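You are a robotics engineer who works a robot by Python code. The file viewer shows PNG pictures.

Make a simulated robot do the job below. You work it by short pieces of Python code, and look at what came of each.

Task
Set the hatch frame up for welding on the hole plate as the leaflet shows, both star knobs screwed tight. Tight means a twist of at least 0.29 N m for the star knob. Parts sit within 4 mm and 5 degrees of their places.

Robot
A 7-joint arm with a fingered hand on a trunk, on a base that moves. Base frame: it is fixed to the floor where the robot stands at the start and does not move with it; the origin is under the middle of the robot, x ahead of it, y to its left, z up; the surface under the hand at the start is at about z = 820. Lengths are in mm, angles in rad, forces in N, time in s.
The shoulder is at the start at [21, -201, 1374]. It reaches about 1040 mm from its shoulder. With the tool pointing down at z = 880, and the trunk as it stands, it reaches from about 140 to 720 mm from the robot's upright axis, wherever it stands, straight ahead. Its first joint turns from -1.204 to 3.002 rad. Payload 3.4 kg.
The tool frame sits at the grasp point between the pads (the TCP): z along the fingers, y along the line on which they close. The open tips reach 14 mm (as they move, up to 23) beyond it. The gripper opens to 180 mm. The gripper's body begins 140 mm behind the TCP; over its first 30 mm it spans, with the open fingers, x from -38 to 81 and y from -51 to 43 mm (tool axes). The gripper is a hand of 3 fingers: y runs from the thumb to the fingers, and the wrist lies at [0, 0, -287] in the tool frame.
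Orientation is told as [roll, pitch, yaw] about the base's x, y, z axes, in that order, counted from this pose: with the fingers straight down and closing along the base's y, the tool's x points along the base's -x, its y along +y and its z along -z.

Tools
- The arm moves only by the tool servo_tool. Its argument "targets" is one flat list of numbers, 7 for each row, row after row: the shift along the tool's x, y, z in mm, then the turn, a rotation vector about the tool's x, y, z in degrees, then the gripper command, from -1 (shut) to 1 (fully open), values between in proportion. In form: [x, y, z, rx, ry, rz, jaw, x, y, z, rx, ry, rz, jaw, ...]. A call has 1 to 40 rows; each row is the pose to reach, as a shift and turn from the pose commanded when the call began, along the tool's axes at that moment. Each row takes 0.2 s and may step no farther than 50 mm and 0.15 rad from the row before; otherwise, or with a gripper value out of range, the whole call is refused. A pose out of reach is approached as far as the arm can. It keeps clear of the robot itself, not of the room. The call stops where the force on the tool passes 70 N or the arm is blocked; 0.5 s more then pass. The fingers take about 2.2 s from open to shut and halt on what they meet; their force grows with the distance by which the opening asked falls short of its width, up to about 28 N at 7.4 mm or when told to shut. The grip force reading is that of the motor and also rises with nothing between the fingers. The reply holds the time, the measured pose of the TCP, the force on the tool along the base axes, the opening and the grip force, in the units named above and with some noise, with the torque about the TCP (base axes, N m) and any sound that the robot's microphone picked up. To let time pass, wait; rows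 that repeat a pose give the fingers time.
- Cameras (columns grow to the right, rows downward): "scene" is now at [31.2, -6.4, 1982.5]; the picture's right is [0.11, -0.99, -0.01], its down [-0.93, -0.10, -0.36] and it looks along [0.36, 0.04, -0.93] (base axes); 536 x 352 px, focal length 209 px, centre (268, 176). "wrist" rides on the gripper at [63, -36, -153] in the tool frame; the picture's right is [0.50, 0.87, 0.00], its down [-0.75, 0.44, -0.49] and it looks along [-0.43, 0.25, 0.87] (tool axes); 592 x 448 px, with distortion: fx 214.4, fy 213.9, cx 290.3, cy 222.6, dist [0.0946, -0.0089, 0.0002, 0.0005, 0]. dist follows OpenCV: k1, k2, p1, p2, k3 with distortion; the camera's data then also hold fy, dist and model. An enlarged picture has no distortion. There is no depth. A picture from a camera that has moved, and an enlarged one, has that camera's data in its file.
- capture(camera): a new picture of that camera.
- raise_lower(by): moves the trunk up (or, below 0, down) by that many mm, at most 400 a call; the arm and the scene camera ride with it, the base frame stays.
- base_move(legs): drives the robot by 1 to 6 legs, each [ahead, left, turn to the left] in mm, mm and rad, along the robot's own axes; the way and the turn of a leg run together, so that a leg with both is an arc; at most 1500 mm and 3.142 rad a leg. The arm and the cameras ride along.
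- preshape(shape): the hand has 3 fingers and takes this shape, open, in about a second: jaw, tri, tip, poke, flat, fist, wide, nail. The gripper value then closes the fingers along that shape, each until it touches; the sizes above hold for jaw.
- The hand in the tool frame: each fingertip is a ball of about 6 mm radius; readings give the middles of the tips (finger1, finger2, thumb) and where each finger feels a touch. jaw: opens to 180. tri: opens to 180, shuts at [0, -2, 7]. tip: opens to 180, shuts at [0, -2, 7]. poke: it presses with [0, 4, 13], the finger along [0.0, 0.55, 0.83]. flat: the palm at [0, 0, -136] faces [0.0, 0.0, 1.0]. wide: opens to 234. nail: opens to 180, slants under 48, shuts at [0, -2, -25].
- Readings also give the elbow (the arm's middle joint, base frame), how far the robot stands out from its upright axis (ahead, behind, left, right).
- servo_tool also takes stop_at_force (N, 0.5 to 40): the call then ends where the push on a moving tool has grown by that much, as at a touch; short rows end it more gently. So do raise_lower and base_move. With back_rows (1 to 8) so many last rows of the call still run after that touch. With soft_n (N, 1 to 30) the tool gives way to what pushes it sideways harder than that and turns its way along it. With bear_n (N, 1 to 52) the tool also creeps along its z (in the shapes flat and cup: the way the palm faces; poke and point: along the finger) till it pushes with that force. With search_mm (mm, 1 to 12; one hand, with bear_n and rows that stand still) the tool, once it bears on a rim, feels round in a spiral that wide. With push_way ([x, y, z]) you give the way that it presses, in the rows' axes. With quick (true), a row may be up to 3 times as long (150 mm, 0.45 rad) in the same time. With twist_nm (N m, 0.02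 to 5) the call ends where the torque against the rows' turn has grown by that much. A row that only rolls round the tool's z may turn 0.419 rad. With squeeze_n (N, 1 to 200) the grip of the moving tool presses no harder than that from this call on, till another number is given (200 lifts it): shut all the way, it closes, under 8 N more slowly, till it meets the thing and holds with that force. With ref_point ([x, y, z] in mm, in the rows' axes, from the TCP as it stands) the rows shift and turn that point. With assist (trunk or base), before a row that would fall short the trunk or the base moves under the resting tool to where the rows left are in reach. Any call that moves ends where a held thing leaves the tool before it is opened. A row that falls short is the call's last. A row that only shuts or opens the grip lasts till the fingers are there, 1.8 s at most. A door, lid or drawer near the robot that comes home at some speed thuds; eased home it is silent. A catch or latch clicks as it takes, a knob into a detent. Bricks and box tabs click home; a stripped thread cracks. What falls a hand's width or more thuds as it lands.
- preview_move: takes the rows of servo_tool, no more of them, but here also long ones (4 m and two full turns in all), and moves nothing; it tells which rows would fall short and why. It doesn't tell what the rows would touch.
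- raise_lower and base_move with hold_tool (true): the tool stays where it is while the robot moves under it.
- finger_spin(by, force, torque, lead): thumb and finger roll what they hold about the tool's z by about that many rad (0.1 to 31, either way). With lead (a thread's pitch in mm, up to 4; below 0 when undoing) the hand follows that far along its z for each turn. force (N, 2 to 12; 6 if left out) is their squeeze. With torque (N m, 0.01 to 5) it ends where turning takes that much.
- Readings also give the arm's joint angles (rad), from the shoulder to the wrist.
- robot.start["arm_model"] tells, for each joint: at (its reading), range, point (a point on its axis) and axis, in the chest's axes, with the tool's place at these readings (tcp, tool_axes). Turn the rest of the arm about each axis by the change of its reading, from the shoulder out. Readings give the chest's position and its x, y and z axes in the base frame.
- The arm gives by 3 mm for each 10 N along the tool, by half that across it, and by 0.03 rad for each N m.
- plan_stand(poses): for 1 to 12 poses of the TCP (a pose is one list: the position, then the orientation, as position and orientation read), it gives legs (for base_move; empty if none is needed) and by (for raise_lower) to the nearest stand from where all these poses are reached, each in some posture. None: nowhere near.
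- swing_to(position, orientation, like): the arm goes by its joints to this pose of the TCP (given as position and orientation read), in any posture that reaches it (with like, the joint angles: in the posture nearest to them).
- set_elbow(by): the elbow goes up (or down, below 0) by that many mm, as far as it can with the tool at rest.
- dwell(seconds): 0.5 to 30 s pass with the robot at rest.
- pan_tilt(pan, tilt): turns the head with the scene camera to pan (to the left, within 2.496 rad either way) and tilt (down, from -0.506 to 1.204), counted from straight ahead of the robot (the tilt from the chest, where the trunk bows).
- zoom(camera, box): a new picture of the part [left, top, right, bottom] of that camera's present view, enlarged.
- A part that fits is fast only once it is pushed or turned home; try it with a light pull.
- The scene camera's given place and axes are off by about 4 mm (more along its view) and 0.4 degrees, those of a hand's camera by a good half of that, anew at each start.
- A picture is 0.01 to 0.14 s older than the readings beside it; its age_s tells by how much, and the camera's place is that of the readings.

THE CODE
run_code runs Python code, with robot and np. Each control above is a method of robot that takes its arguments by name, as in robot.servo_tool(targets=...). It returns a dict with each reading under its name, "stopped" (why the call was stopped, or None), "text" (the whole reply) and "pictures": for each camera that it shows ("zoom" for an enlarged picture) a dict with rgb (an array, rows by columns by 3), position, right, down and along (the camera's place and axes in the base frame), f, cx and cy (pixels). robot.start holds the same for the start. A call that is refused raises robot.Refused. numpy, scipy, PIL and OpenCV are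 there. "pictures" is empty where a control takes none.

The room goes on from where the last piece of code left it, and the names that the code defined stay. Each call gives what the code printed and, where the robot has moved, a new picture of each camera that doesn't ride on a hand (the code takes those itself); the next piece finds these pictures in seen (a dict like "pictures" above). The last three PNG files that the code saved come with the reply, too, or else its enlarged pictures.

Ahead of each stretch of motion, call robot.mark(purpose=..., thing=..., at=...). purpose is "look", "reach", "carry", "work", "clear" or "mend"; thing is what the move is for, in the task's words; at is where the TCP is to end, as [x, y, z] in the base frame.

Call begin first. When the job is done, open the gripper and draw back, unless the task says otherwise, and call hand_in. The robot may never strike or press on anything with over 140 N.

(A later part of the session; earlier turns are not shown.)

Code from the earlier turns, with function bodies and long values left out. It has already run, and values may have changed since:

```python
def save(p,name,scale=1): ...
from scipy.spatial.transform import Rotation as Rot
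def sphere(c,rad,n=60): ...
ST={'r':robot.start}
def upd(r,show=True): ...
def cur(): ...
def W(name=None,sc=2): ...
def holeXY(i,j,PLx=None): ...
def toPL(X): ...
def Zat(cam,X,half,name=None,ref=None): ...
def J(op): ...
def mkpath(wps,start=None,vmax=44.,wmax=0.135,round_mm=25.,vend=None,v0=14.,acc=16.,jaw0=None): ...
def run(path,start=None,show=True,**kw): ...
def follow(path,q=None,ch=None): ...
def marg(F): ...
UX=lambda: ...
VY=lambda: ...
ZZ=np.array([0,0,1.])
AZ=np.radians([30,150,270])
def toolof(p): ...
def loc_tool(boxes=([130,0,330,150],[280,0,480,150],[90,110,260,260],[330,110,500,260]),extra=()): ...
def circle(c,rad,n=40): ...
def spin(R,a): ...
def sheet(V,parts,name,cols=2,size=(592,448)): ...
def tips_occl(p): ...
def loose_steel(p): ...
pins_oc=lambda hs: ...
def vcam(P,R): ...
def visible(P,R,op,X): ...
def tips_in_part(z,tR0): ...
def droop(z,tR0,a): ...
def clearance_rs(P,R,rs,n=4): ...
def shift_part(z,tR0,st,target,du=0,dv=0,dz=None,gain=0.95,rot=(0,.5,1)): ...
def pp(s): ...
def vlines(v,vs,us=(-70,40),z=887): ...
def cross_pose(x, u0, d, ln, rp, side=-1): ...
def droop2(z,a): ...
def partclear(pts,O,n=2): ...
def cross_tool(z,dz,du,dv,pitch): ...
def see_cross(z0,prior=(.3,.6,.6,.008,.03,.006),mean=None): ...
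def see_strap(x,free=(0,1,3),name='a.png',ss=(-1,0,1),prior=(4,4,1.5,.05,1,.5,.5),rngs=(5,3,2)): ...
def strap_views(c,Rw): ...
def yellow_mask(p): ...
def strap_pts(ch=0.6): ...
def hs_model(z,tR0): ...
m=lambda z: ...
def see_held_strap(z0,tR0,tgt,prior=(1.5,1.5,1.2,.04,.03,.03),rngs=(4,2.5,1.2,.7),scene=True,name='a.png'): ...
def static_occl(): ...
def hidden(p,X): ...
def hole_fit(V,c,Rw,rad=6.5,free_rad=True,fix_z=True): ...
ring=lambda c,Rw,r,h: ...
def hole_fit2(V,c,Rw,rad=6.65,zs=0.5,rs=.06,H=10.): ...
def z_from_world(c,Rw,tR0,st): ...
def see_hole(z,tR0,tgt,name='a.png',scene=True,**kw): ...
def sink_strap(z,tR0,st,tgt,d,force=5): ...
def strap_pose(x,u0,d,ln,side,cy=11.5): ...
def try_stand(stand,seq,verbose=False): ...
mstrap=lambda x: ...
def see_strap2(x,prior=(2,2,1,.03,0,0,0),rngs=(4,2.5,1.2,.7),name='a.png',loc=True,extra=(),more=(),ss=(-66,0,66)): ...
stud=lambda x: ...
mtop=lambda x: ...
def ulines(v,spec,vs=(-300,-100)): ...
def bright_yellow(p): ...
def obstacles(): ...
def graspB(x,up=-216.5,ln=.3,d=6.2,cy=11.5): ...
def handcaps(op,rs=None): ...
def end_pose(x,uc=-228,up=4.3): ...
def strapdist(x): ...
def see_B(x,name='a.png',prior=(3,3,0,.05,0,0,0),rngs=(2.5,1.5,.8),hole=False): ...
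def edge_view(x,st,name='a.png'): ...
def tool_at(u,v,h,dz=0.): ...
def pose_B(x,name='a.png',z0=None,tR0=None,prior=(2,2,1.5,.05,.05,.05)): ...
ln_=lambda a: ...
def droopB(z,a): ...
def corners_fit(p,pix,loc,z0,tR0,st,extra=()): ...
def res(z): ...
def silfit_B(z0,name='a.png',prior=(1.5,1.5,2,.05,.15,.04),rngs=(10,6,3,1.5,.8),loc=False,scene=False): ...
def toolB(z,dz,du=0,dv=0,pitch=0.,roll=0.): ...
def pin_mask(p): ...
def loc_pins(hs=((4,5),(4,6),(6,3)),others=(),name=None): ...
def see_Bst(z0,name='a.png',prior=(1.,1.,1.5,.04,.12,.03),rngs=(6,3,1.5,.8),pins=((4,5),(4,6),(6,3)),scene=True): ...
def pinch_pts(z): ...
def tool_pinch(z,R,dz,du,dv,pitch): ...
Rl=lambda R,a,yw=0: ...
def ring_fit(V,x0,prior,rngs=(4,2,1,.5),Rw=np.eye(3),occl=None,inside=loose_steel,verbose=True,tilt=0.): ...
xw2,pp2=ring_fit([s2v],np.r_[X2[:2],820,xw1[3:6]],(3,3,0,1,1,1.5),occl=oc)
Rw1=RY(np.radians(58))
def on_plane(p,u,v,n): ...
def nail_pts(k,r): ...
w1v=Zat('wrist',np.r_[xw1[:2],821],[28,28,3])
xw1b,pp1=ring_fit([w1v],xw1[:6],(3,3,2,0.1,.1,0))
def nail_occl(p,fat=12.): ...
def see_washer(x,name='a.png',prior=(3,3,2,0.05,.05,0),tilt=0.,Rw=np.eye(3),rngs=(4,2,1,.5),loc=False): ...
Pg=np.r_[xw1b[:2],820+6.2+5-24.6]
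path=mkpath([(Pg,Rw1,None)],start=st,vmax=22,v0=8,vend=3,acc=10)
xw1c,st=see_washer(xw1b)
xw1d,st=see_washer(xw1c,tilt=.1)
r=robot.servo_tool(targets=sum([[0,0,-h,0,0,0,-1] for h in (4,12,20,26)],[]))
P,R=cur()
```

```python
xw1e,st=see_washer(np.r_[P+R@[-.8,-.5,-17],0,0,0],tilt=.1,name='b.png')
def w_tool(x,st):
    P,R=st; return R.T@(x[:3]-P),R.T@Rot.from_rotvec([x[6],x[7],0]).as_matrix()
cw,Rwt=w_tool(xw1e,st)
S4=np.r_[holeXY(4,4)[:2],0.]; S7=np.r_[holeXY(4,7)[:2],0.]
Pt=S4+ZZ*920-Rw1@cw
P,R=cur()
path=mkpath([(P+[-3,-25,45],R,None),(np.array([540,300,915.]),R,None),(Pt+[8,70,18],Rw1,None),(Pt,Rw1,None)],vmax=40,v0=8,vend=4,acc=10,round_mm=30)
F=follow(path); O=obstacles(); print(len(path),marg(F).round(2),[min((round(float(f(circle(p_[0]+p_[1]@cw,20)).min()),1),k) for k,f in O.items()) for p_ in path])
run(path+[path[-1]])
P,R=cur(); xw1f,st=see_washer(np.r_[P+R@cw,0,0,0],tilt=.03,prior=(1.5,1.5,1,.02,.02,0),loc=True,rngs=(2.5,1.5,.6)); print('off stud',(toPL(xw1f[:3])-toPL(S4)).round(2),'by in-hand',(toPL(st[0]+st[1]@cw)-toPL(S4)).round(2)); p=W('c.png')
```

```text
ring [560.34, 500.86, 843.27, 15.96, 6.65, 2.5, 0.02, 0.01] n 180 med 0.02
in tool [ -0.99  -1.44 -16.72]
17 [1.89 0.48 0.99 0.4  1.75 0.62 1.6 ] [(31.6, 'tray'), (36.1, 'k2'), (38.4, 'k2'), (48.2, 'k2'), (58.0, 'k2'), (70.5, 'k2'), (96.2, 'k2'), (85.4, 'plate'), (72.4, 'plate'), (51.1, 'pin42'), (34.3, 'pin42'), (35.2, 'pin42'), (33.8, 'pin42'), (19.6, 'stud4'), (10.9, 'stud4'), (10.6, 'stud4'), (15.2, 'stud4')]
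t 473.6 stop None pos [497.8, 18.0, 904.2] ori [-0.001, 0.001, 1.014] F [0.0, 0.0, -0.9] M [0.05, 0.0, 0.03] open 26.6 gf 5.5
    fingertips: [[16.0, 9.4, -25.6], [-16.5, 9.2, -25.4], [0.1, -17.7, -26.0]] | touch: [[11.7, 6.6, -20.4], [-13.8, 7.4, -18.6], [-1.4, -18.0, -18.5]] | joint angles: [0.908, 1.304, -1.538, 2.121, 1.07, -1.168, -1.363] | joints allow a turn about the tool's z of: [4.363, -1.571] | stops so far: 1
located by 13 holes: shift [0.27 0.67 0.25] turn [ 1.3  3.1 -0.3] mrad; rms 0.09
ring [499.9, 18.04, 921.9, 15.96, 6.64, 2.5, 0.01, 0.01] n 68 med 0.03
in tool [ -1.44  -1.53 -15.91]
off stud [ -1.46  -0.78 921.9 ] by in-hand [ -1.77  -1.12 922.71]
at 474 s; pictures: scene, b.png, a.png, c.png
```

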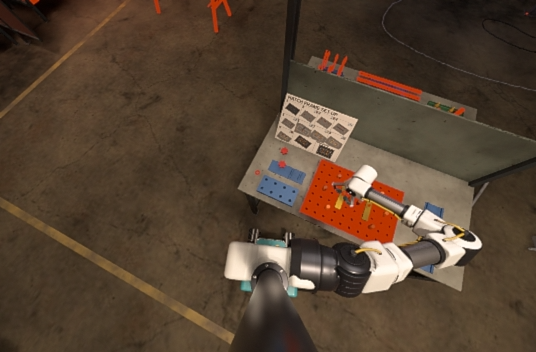

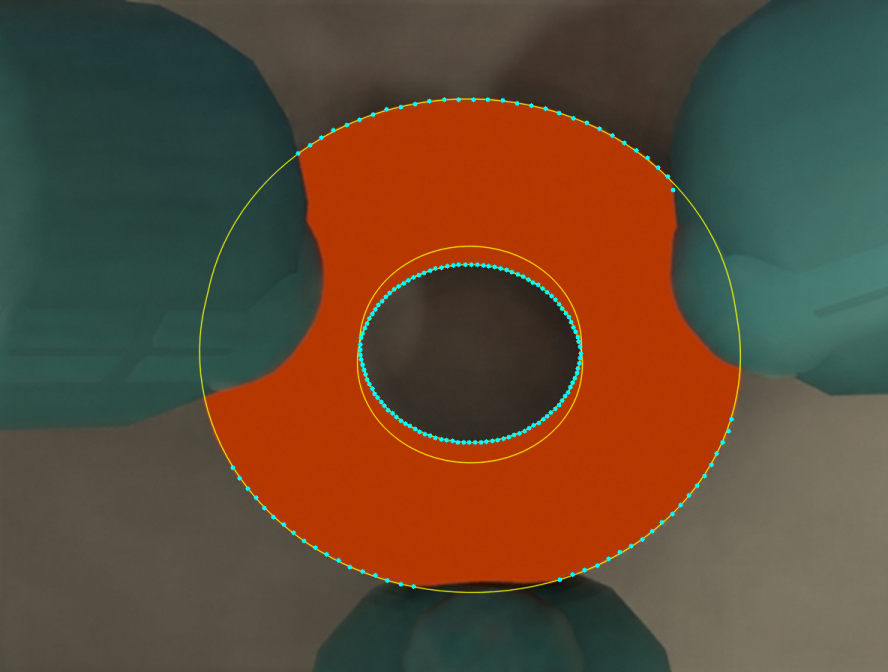

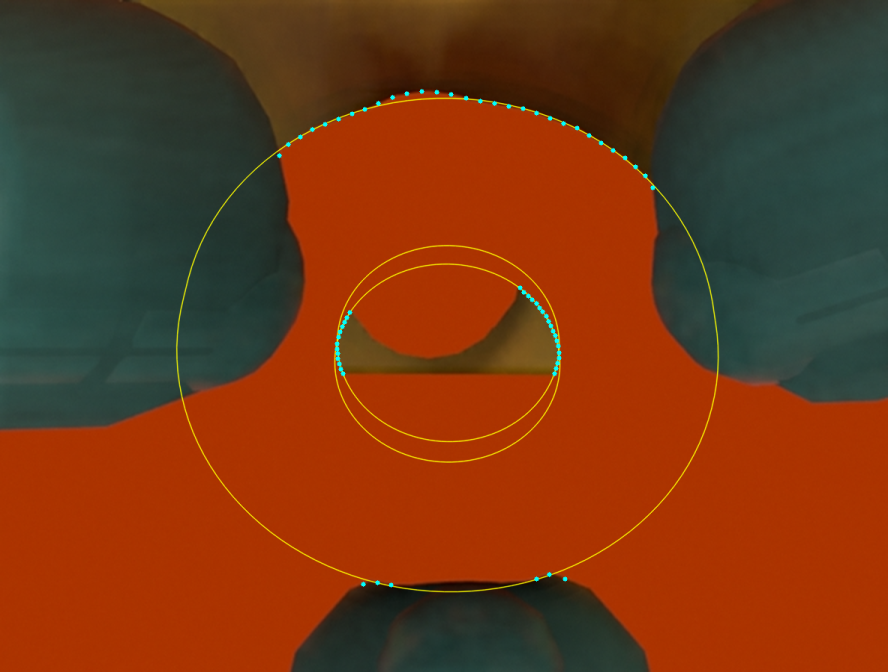

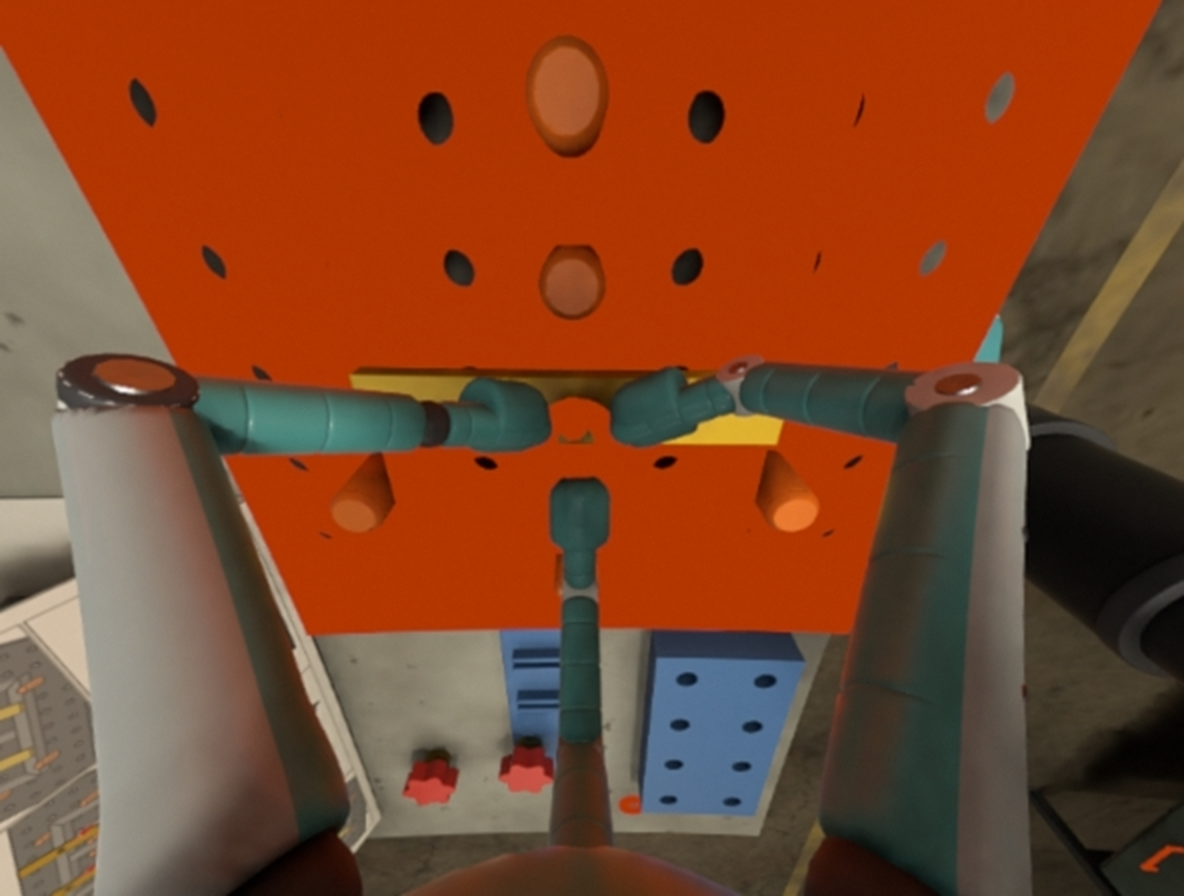

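```python
def drop_washer(x,st,S):
    P,R=st; d=np.r_[S[:2]-x[:2],0]; z=x[2]
    path=[(P+d*g+ZZ*(h-z),R,-1) for g,h in ((.45,z-.8),(.85,z-2.5),(.92,z-5),(.92,914),(.92,911),(.92,908),(.92,904.5),(.92,901),(.92,898.8),(.92,897.8),(.92,897.8))]
    return run(path,start=st,stop_at_force=2.5)
xm=xw1f.copy(); xm[:3]=0.5*(xw1f[:3]+st[0]+st[1]@cw)
drop_washer(xm,st,S4)
P,R=cur(); xw1g,st=see_washer(np.r_[P+R@cw,0,0,0],tilt=.05,prior=(1.5,1.5,1.5,.02,.02,0),loc=True,rngs=(2.5,1.5,.6)); print('off stud',(toPL(xw1g[:3])-toPL(S4)).round(2))
```

```text
t 476.0 stop None pos [499.4, 18.8, 882.5] ori [-0.001, 0.003, 1.014] F [0.4, 0.4, -0.9] M [-0.01, 0.0, -0.01] open 26.6 gf 4.7
    fingertips: [[16.0, 9.4, -25.6], [-16.7, 9.0, -23.7], [0.4, -18.1, -27.1]] | touch: [[12.6, 6.6, -20.3], [-14.2, 8.0, -18.8], [-0.7, -17.9, -19.6]] | joint angles: [0.876, 1.271, -1.552, 2.073, 1.037, -1.131, -1.36] | joints allow a turn about the tool's z of: [4.363, -1.571] | stops so far: 1
located by 9 holes: shift [ 1.22 -0.    0.92] turn [1.2 1.8 1.8] mrad; rms 0.08
ring [500.78, 18.91, 898.87, 15.96, 6.64, 2.5, -0.03, -0.03] n 72 med 0.03
in tool [ -1.31  -1.63 -16.21]
off stud [ -0.61   0.11 898.87]
at 476 s; pictures: scene, a.png
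```

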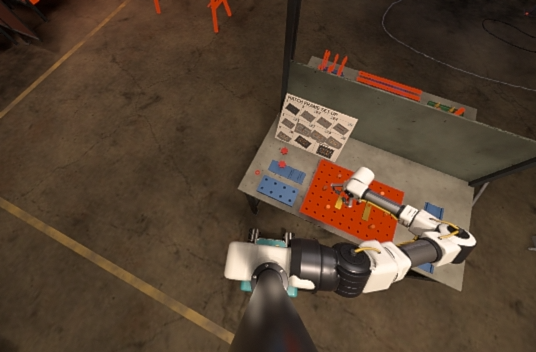

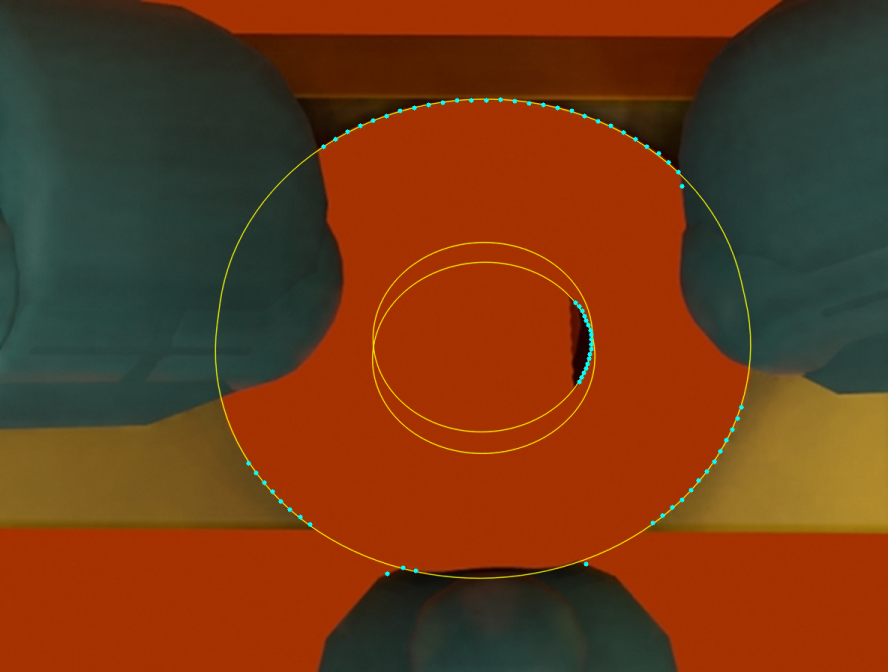

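```python
P,R=cur(); robot.mark(purpose='clear',thing='washer',at=[float(v) for v in P+[0,0,35]])
D=UX()*.5-ZZ*1.4
run([(P+D,R,-1),(P+D,R,J(42)),(P+D,R,J(42))])
xq,st=see_washer(np.r_[S4[:2],897,0,0,0],tilt=.05,prior=(1.5,1.5,1.5,.02,.02,0),loc=True,rngs=(2.5,1.5,.6),name='b.png'); print('off stud',(toPL(xq[:3])-toPL(S4)).round(2))
assert abs(xq[2]-897)<1.5
P,R=cur(); Ph=np.r_[xw2[:2]+[-1.5,1],850.]
path=mkpath([(P+ZZ*30,R,None),(P+[-5,70,40],R,None),(np.array([470,430,900.]),Rw1,None),(Ph,Rw1,None)],vmax=44,v0=10,vend=6,round_mm=30)
print(len(path),marg(follow(path)).round(2))
robot.mark(purpose='reach',thing='washer',at=[float(v) for v in np.r_[xw2[:2],802]])
run(path+[path[-1]])
xw2b,st=see_washer(np.r_[xw2[:2]+[-1.5,1],820,0,0,0],rngs=(6,3,1.5,.5)); p=W('c.png')
```

```text
t 477.5 stop None pos [500.1, 17.8, 881.0] ori [-0.001, 0.001, 1.014] F [-0.1, 0.5, -0.7] M [0.0, 0.0, 0.02] open 42.3 gf 0.1
    mean force: [0.29, 0.53, 0.27] | fingertips: [[23.2, 14.1, -25.4], [-23.8, 13.4, -25.3], [0.5, -26.6, -25.1]] | joint angles: [0.874, 1.271, -1.552, 2.072, 1.037, -1.129, -1.36] | joints allow a turn about the tool's z of: [4.363, -1.571] | stops so far: 1
located by 9 holes: shift [ 1.74 -0.86  0.74] turn [1.7 1.2 1.7] mrad; rms 0.08
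ring [500.88, 18.63, 897.82, 15.96, 6.64, 2.5, 0.0, 0.0] n 118 med 0.02
in tool [ -1.33  -1.72 -15.84]
off stud [ -0.5   -0.16 897.82]
16 [1.92 0.46 0.91 0.37 1.78 0.55 1.61]
t 481.4 stop None pos [458.4, 530.3, 848.1] ori [-0.001, 0.003, 1.014] F [-0.3, 0.5, 0.2] M [0.0, -0.03, -0.01] open 42.3 gf 0.1
    fingertips: [[23.2, 14.1, -25.4], [-23.8, 13.4, -25.3], [0.5, -26.6, -25.1]] | joint angles: [0.986, 0.049, -1.606, 1.344, 1.005, -1.395, -0.927] | joints allow a turn about the tool's z of: [4.538, -2.094] | stops so far: 1
ring [457.72, 531.04, 820.91, 15.97, 6.64, 2.5, 0.0, 0.0] n 237 med 0.02
in tool [-0.26 -0.63 29.05]
at 481 s; pictures: scene, b.png, a.png, c.png
```

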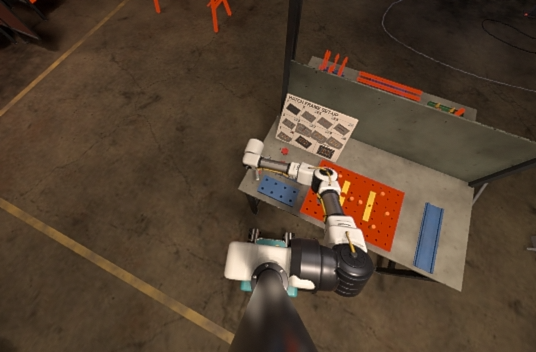

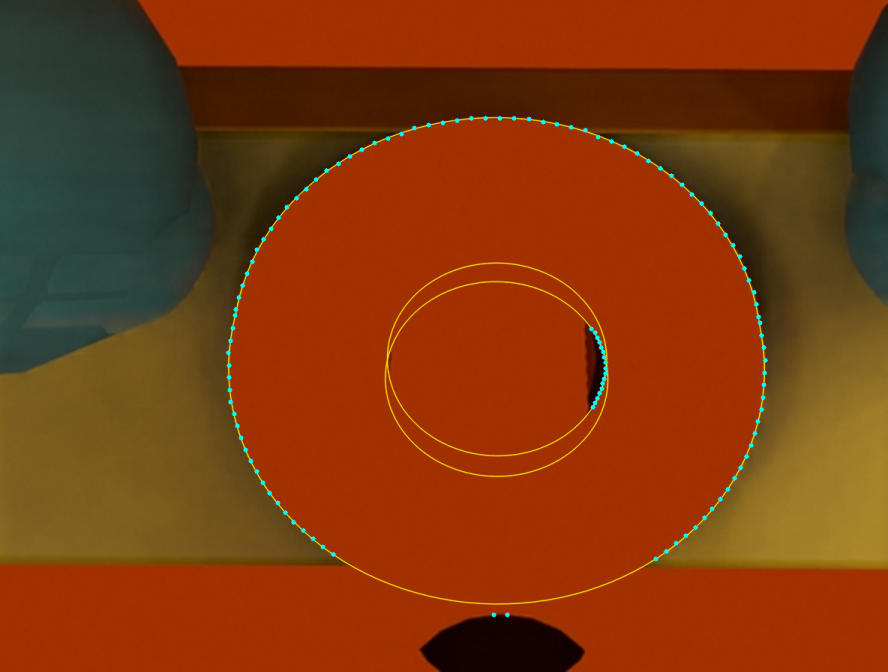

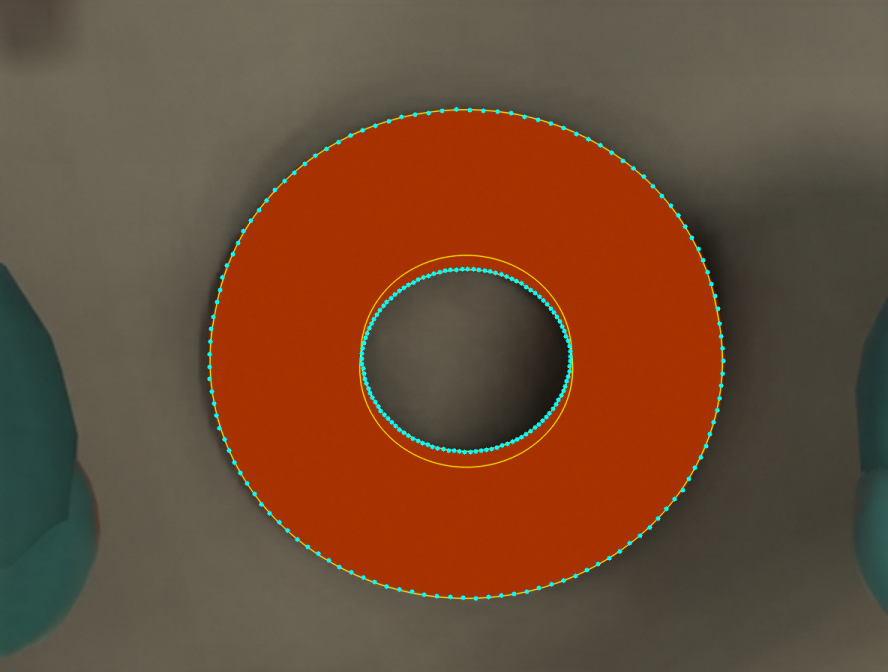

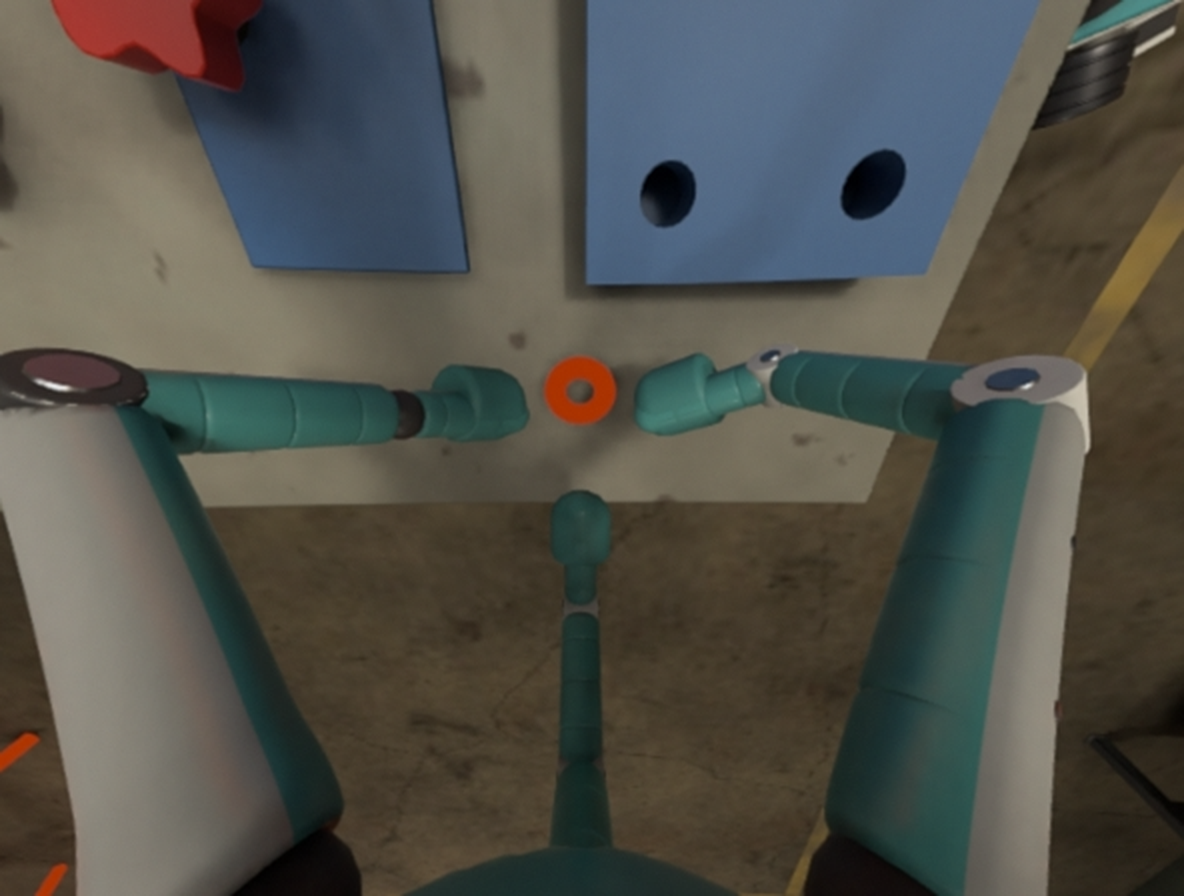

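```python
Pg=np.r_[xw2b[:2],xw2b[2]-13.2]
path=mkpath([(Pg,Rw1,None)],start=st,vmax=22,v0=8,vend=3,acc=10)
run(path+[path[-1]],start=st)
xw2c,st=see_washer(xw2b); o=st[1].T@(xw2c[:3]-st[0])
assert np.hypot(o[0],o[1])<3 and -16<o[2]<-10
r=robot.servo_tool(targets=[float(o[0]*.6),float(o[1]*.6),1.5,0,0,0,J(42)]*5,bear_n=3); upd(r)
if 'touch' not in r or r['contact_force'][2]<1.5:
    r=robot.servo_tool(targets=[0,0,0,0,0,0,J(42)]*3,bear_n=3); upd(r)
r=robot.servo_tool(targets=[0,0,0,0,0,0,-1]*3,bear_n=3,squeeze_n=5); ST['jaw']=-1; upd(r)
xw2d,st=see_washer(xw2c,tilt=.1)
```

```text
t 482.6 stop None pos [459.7, 531.4, 807.2] ori [-0.001, 0.003, 1.014] F [-0.1, -0.5, -0.5] M [0.01, 0.0, -0.03] open 42.3 gf 0.1
    fingertips: [[23.2, 14.1, -25.4], [-23.8, 13.4, -25.3], [0.5, -26.6, -25.1]] | joint angles: [0.939, 0.01, -1.634, 1.22, 0.981, -1.318, -0.976] | joints allow a turn about the tool's z of: [4.538, -2.094] | stops so far: 1
ring [458.04, 530.37, 820.39, 15.96, 6.65, 2.5, 0.0, 0.0] n 236 med 0.03
in tool [  0.84   0.26 -13.34]
t 483.7 stop None pos [459.5, 531.7, 800.4] ori [-0.003, 0.001, 1.014] F [-0.8, -0.8, 3.9] M [-0.01, -0.06, 0.0] open 42.4 gf 0.1
    mean force: [0.12, -0.26, 0.72] | fingertips: [[23.2, 14.1, -25.4], [-23.8, 13.4, -25.3], [0.5, -26.6, -25.1]] | touch: [-, [-20.5, 12.8, -18.1], [-0.2, -26.0, -18.5]] | joint angles: [0.932, 0.005, -1.637, 1.206, 0.976, -1.307, -0.979] | joints allow a turn about the tool's z of: [4.538, -2.094] | stops so far: 1
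t 484.9 stop None pos [459.2, 531.3, 800.6] ori [-0.003, 0.001, 1.014] F [-1.6, -0.6, 4.3] M [-0.02, -0.02, -0.01] open 28.0 gf 4.8
    mean force: [0.54, -0.21, 3.52] | fingertips: [[17.2, 10.4, -26.5], [-16.6, 10.1, -26.1], [-0.3, -18.8, -26.2]] | touch: [[14.2, 6.4, -20.7], [-13.8, 7.5, -21.0], [0.5, -15.6, -21.4]] | joint angles: [0.932, 0.005, -1.637, 1.208, 0.976, -1.307, -0.979] | joints allow a turn about the tool's z of: [4.538, -2.094] | stops so far: 1
ring [459.09, 530.7, 819.68, 15.96, 6.65, 2.5, 0.01, -0.0] n 184 med 0.02
in tool [ -0.39  -0.6  -18.01]
at 485 s; pictures: scene, a.png
```

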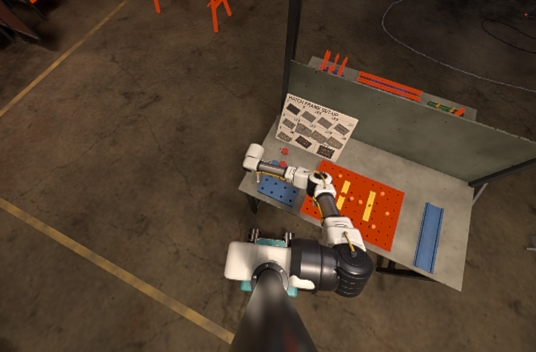

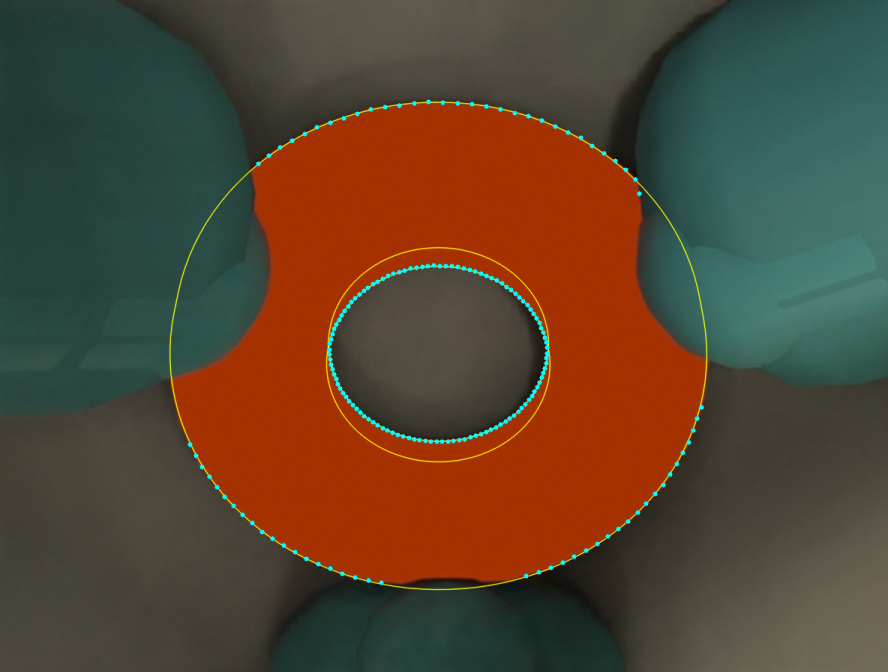

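```python
robot.mark(purpose='carry',thing='washer',at=[float(v) for v in np.r_[S7[:2],881]])
r=robot.servo_tool(targets=sum([[0,0,-h,0,0,0,-1] for h in (4,12,20,28)],[])); upd(r)
P,R=cur(); xw2e,st=see_washer(np.r_[P+R@[-.5,-1,-16.8],0,0,0],tilt=.1,name='b.png'); cw,Rwt=w_tool(xw2e,st)
assert r['stopped'] is None and 24<r['opening']<30 and -18.5<cw[2]<-15.5 and abs(xw2e[6:]).max()<.08
Pt=S7+ZZ*920-Rw1@cw
path=mkpath([(P+[3,-25,45],R,None),(np.array([490,300,918.]),R,None),(Pt+[5,70,20],Rw1,None),(Pt,Rw1,None)],vmax=42,v0=8,vend=4,acc=10,round_mm=30)
F=follow(path); O=obstacles(); cl=[min((round(float(f(circle(p_[0]+p_[1]@cw,r_)).min()),1),k) for k,f in O.items() for r_ in (5,12,20)) for p_ in path]; print(len(path),marg(F).round(2),min(cl[:-2]))
assert min(cl[:-2])[0]>9 and marg(F).min()>.15
run(path+[path[-1]])
P,R=cur(); xw2f,st=see_washer(np.r_[P+R@cw,0,0,0],tilt=.03,prior=(1.5,1.5,1,.02,.02,0),loc=True,rngs=(2.5,1.5,.6)); print('off stud',(toPL(xw2f[:3])-toPL(S7)).round(2),'by in-hand',(toPL(st[0]+st[1]@cw)-toPL(S7)).round(2))
```

```text
t 486.2 stop None pos [458.0, 531.3, 828.5] ori [-0.001, 0.001, 1.014] F [-0.5, -0.4, -0.5] M [0.0, -0.01, -0.03] open 27.1 gf 5.0
    fingertips: [[15.8, 9.0, -24.7], [-16.9, 8.5, -25.4], [-0.5, -18.2, -26.7]] | touch: [[13.7, 5.4, -20.2], [-13.8, 5.4, -20.2], [0.2, -17.5, -19.3]] | joint angles: [0.956, 0.033, -1.614, 1.288, 0.984, -1.361, -0.951] | joints allow a turn about the tool's z of: [4.538, -2.094] | stops so far: 1
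ring [460.16, 530.75, 846.63, 15.96, 6.65, 2.5, 0.03, 0.01] n 177 med 0.02
in tool [ -0.64  -1.38 -16.83]
21 [1.9  0.47 0.96 0.37 1.62 0.57 1.26] (11.4, 'stud7')
t 490.9 stop None pos [494.6, -132.5, 902.5] ori [-0.001, 0.001, 1.014] F [0.7, 0.1, 0.3] M [0.0, 0.03, 0.0] open 26.3 gf 5.2
    fingertips: [[17.1, 9.2, -24.9], [-17.3, 8.8, -25.3], [-0.5, -18.2, -26.7]] | touch: [[14.3, 5.0, -19.0], [-13.3, 6.2, -18.4], [1.4, -18.4, -20.3]] | joint angles: [0.812, 1.534, -1.501, 2.0, 1.206, -0.972, -1.705] | joints allow a turn about the tool's z of: [4.712, -1.222] | stops so far: 1
located by 16 holes: shift [ 0.33 -0.21 -0.06] turn [ 1.8 -1.  -0. ] mrad; rms 0.09
ring [496.04, -133.57, 918.83, 15.96, 6.64, 2.5, -0.01, -0.02] n 89 med 0.02
in tool [ -0.51  -1.74 -16.42]
off stud [ -0.74  -2.45 918.83] by in-hand [ -0.99  -2.14 919.25]
at 491 s; pictures: scene, b.png, a.png
```

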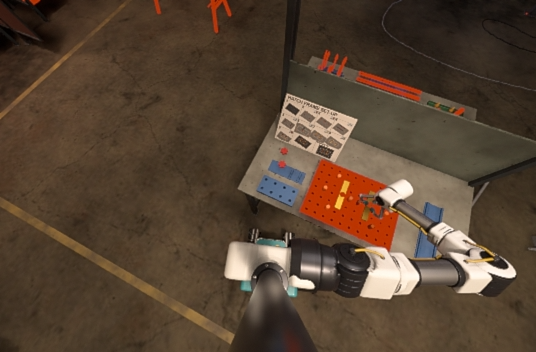

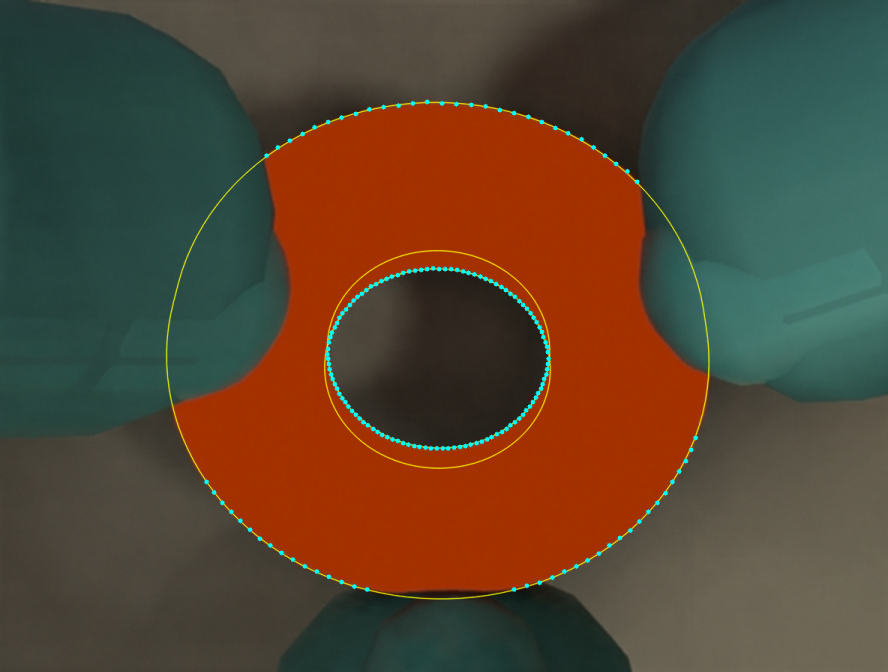

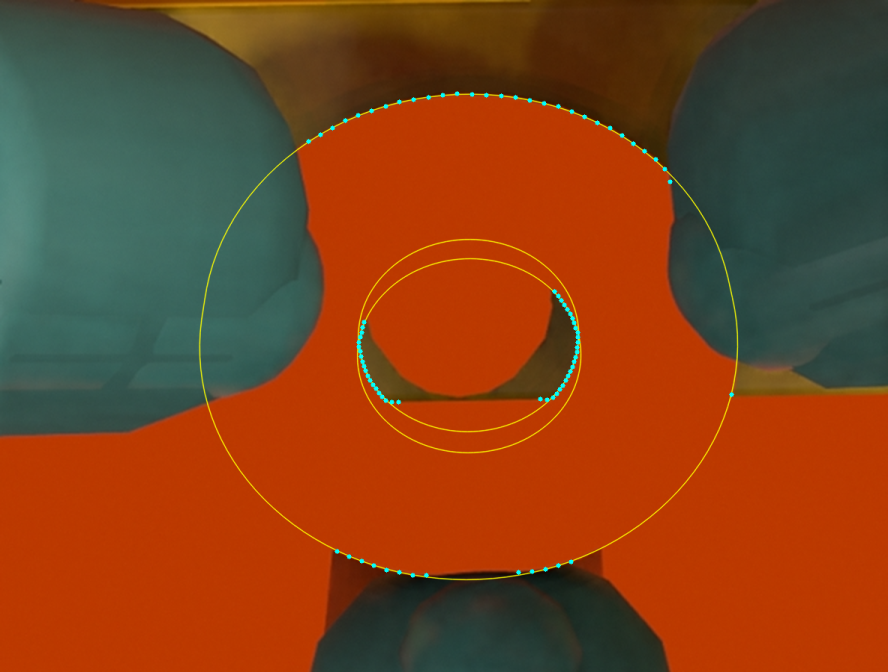

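```python
def drop_washer(x,st,S):
    P,R=st; d=np.r_[S[:2]-x[:2],0]; z=x[2]
    path=[(P+d*g+ZZ*(h-z),R,-1) for g,h in ((.45,z-.4),(.85,z-1.5),(.92,915.5),(.92,913.5),(.92,911),(.92,908),(.92,904.5),(.92,901),(.92,898.8),(.92,897.6),(.92,897.6))]
    return run(path,start=st,stop_at_force=2.5)
xm=xw2f.copy(); xm[:3]=0.5*(xw2f[:3]+st[0]+st[1]@cw)
drop_washer(xm,st,S7)
P,R=cur(); xw2g,st=see_washer(np.r_[P+R@cw,0,0,0],tilt=.05,prior=(1.5,1.5,1.5,.02,.02,0),loc=True,rngs=(2.5,1.5,.6)); print('off stud',(toPL(xw2g[:3])-toPL(S7)).round(2))
```

```text
t 493.2 stop None pos [496.6, -130.2, 881.5] ori [-0.001, 0.001, 1.014] F [0.2, 0.5, 0.2] M [0.0, 0.0, -0.02] open 26.6 gf 5.4
    fingertips: [[15.9, 9.1, -25.6], [-16.7, 9.2, -25.9], [-0.2, -18.4, -25.6]] | touch: [[13.4, 4.8, -18.9], [-13.9, 4.9, -20.2], [-0.2, -17.5, -19.1]] | joint angles: [0.787, 1.497, -1.513, 1.963, 1.178, -0.942, -1.689] | joints allow a turn about the tool's z of: [4.712, -1.222] | stops so far: 1
located by 10 holes: shift [0.5  0.61 0.97] turn [ 2.4 -0.6 -0.5] mrad; rms 0.1
ring [497.69, -130.72, 899.12, 15.96, 6.64, 2.5, 0.03, -0.01] n 74 med 0.02
in tool [ -0.66  -2.08 -16.63]
off stud [  0.82   0.46 899.12]
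at 493 s; pictures: scene, a.png
```

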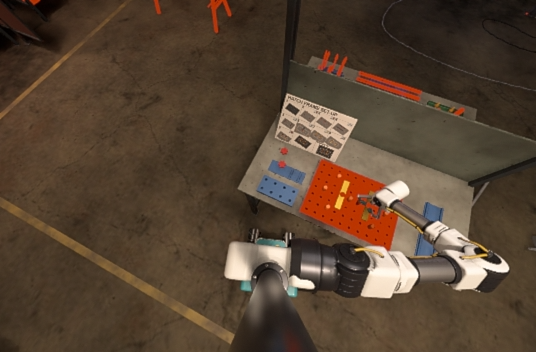

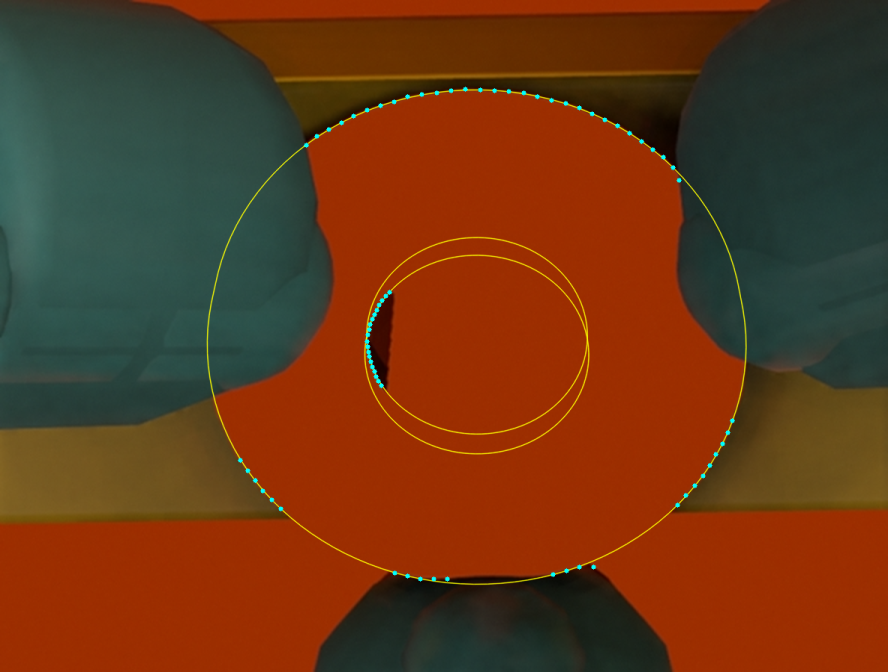

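```python
P,R=cur(); robot.mark(purpose='clear',thing='washer',at=[float(v) for v in P+[0,40,70]])
D=-UX()*.6-VY()*.3-ZZ*1.4
run([(P+D,R,-1),(P+D,R,J(42)),(P+D,R,J(42))])
xq,st=see_washer(np.r_[S7[:2],897,0,0,0],tilt=.05,prior=(1.5,1.5,1.5,.02,.02,0),loc=True,rngs=(2.5,1.5,.6),name='b.png'); print('off stud',(toPL(xq[:3])-toPL(S7)).round(2))
assert abs(xq[2]-897)<1.5
P,R=cur()
path=mkpath([(P+ZZ*35,R,None),(np.array([505,-40,965.]),R,None)],vmax=36,v0=10,vend=10,round_mm=25)
print(marg(follow(path)).round(2))
run(path)
upd(robot.preshape(shape='jaw')); ST['jaw']=1.
p=W('c.png')
```

```text
t 494.7 stop None pos [494.2, -130.0, 880.6] ori [-0.001, 0.001, 1.014] F [-0.1, 0.2, 0.8] M [-0.03, -0.01, -0.01] open 42.1 gf 0.2
    mean force: [0.14, 0.24, 0.01] | fingertips: [[24.0, 13.8, -25.7], [-23.4, 12.8, -25.0], [-0.2, -26.9, -25.3]] | joint angles: [0.784, 1.497, -1.515, 1.962, 1.176, -0.937, -1.688] | joints allow a turn about the tool's z of: [4.712, -1.222] | stops so far: 1
located by 10 holes: shift [-0.22  1.5   0.61] turn [ 1.5 -0.1 -0.3] mrad; rms 0.09
ring [497.21, -131.37, 897.97, 15.96, 6.64, 2.5, -0.0, -0.0] n 119 med 0.02
in tool [ -1.01  -2.44 -17.11]
off stud [  0.37  -0.21 897.97]
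[1.94 1.03 1.08 0.37 1.63 0.8  1.28]
t 496.5 stop None pos [506.2, -42.5, 965.0] ori [-0.003, 0.001, 1.014] F [-0.6, 0.3, 0.8] M [0.0, 0.02, 0.0] open 42.1 gf 0.0
    fingertips: [[24.0, 13.8, -25.7], [-23.4, 12.8, -25.0], [-0.2, -26.9, -25.3]] | joint angles: [0.885, 1.463, -1.384, 2.159, 1.211, -1.211, -1.525] | joints allow a turn about the tool's z of: [4.538, -1.396] | stops so far: 1
t 497.4 stop None pos [506.2, -42.7, 965.1] ori [-0.001, 0.001, 1.014] F [0.1, 0.2, -0.6] M [-0.02, -0.01, 0.01] open 177.0 gf 0.1
    fingertips: [[83.4, 48.0, 7.0], [-82.9, 48.4, 7.1], [0.1, -94.0, 6.6]] | joint angles: [0.885, 1.463, -1.384, 2.159, 1.213, -1.211, -1.527] | stops so far: 1
at 497 s; pictures: scene, b.png, c.png
```

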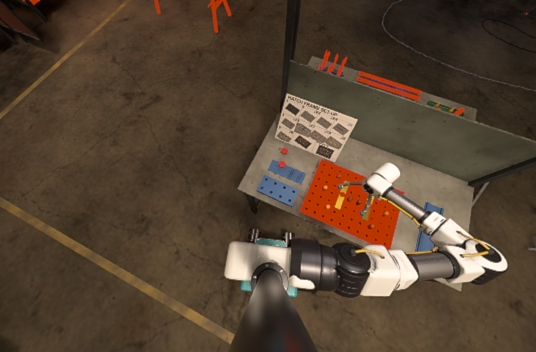

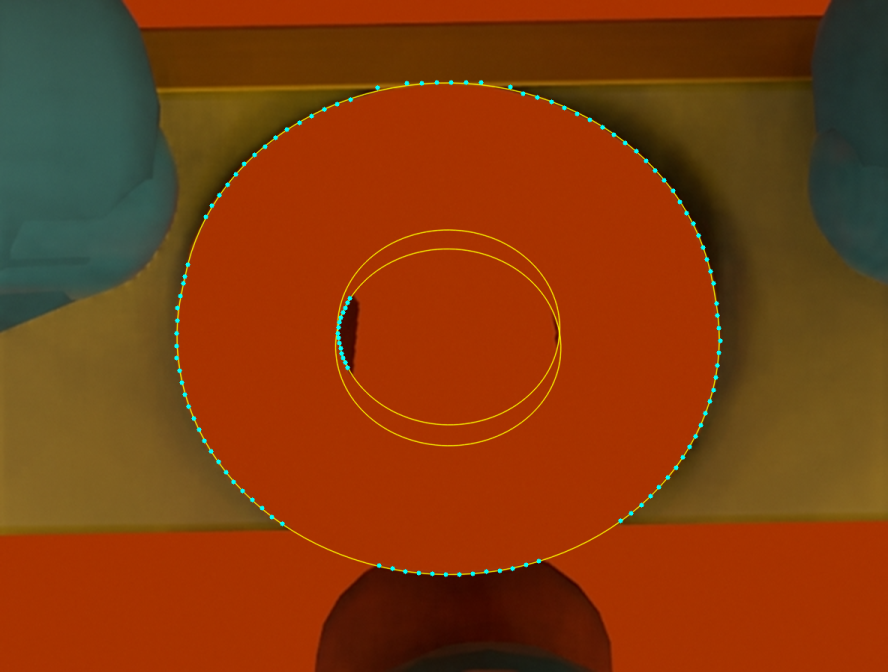

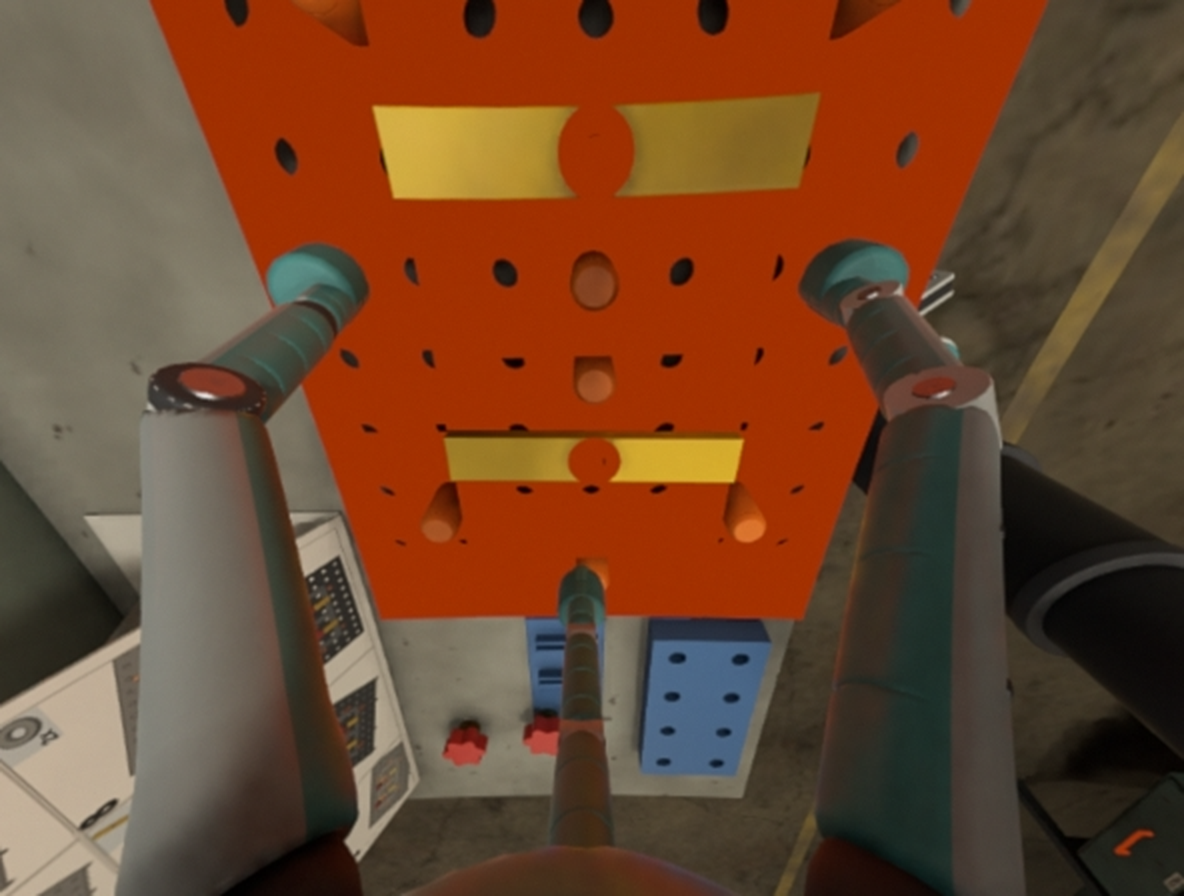

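```python
import inspect
p=robot.capture(camera='scene')['pictures']['scene']; p['cam']='scene'
save(p,'sc.png',2)
print(p['position'],p['along'])
zp=Zat('scene',[499,-56,870],[260,330,20],'plate.png')
zk=Zat('scene',[608,418,840],[120,120,30],'knobs.png')
```

```text
[  38.7  261.7 2041.7] [ 0.33  0.15 -0.93]
at 497 s; pictures: sc.png, plate.png, knobs.png
```

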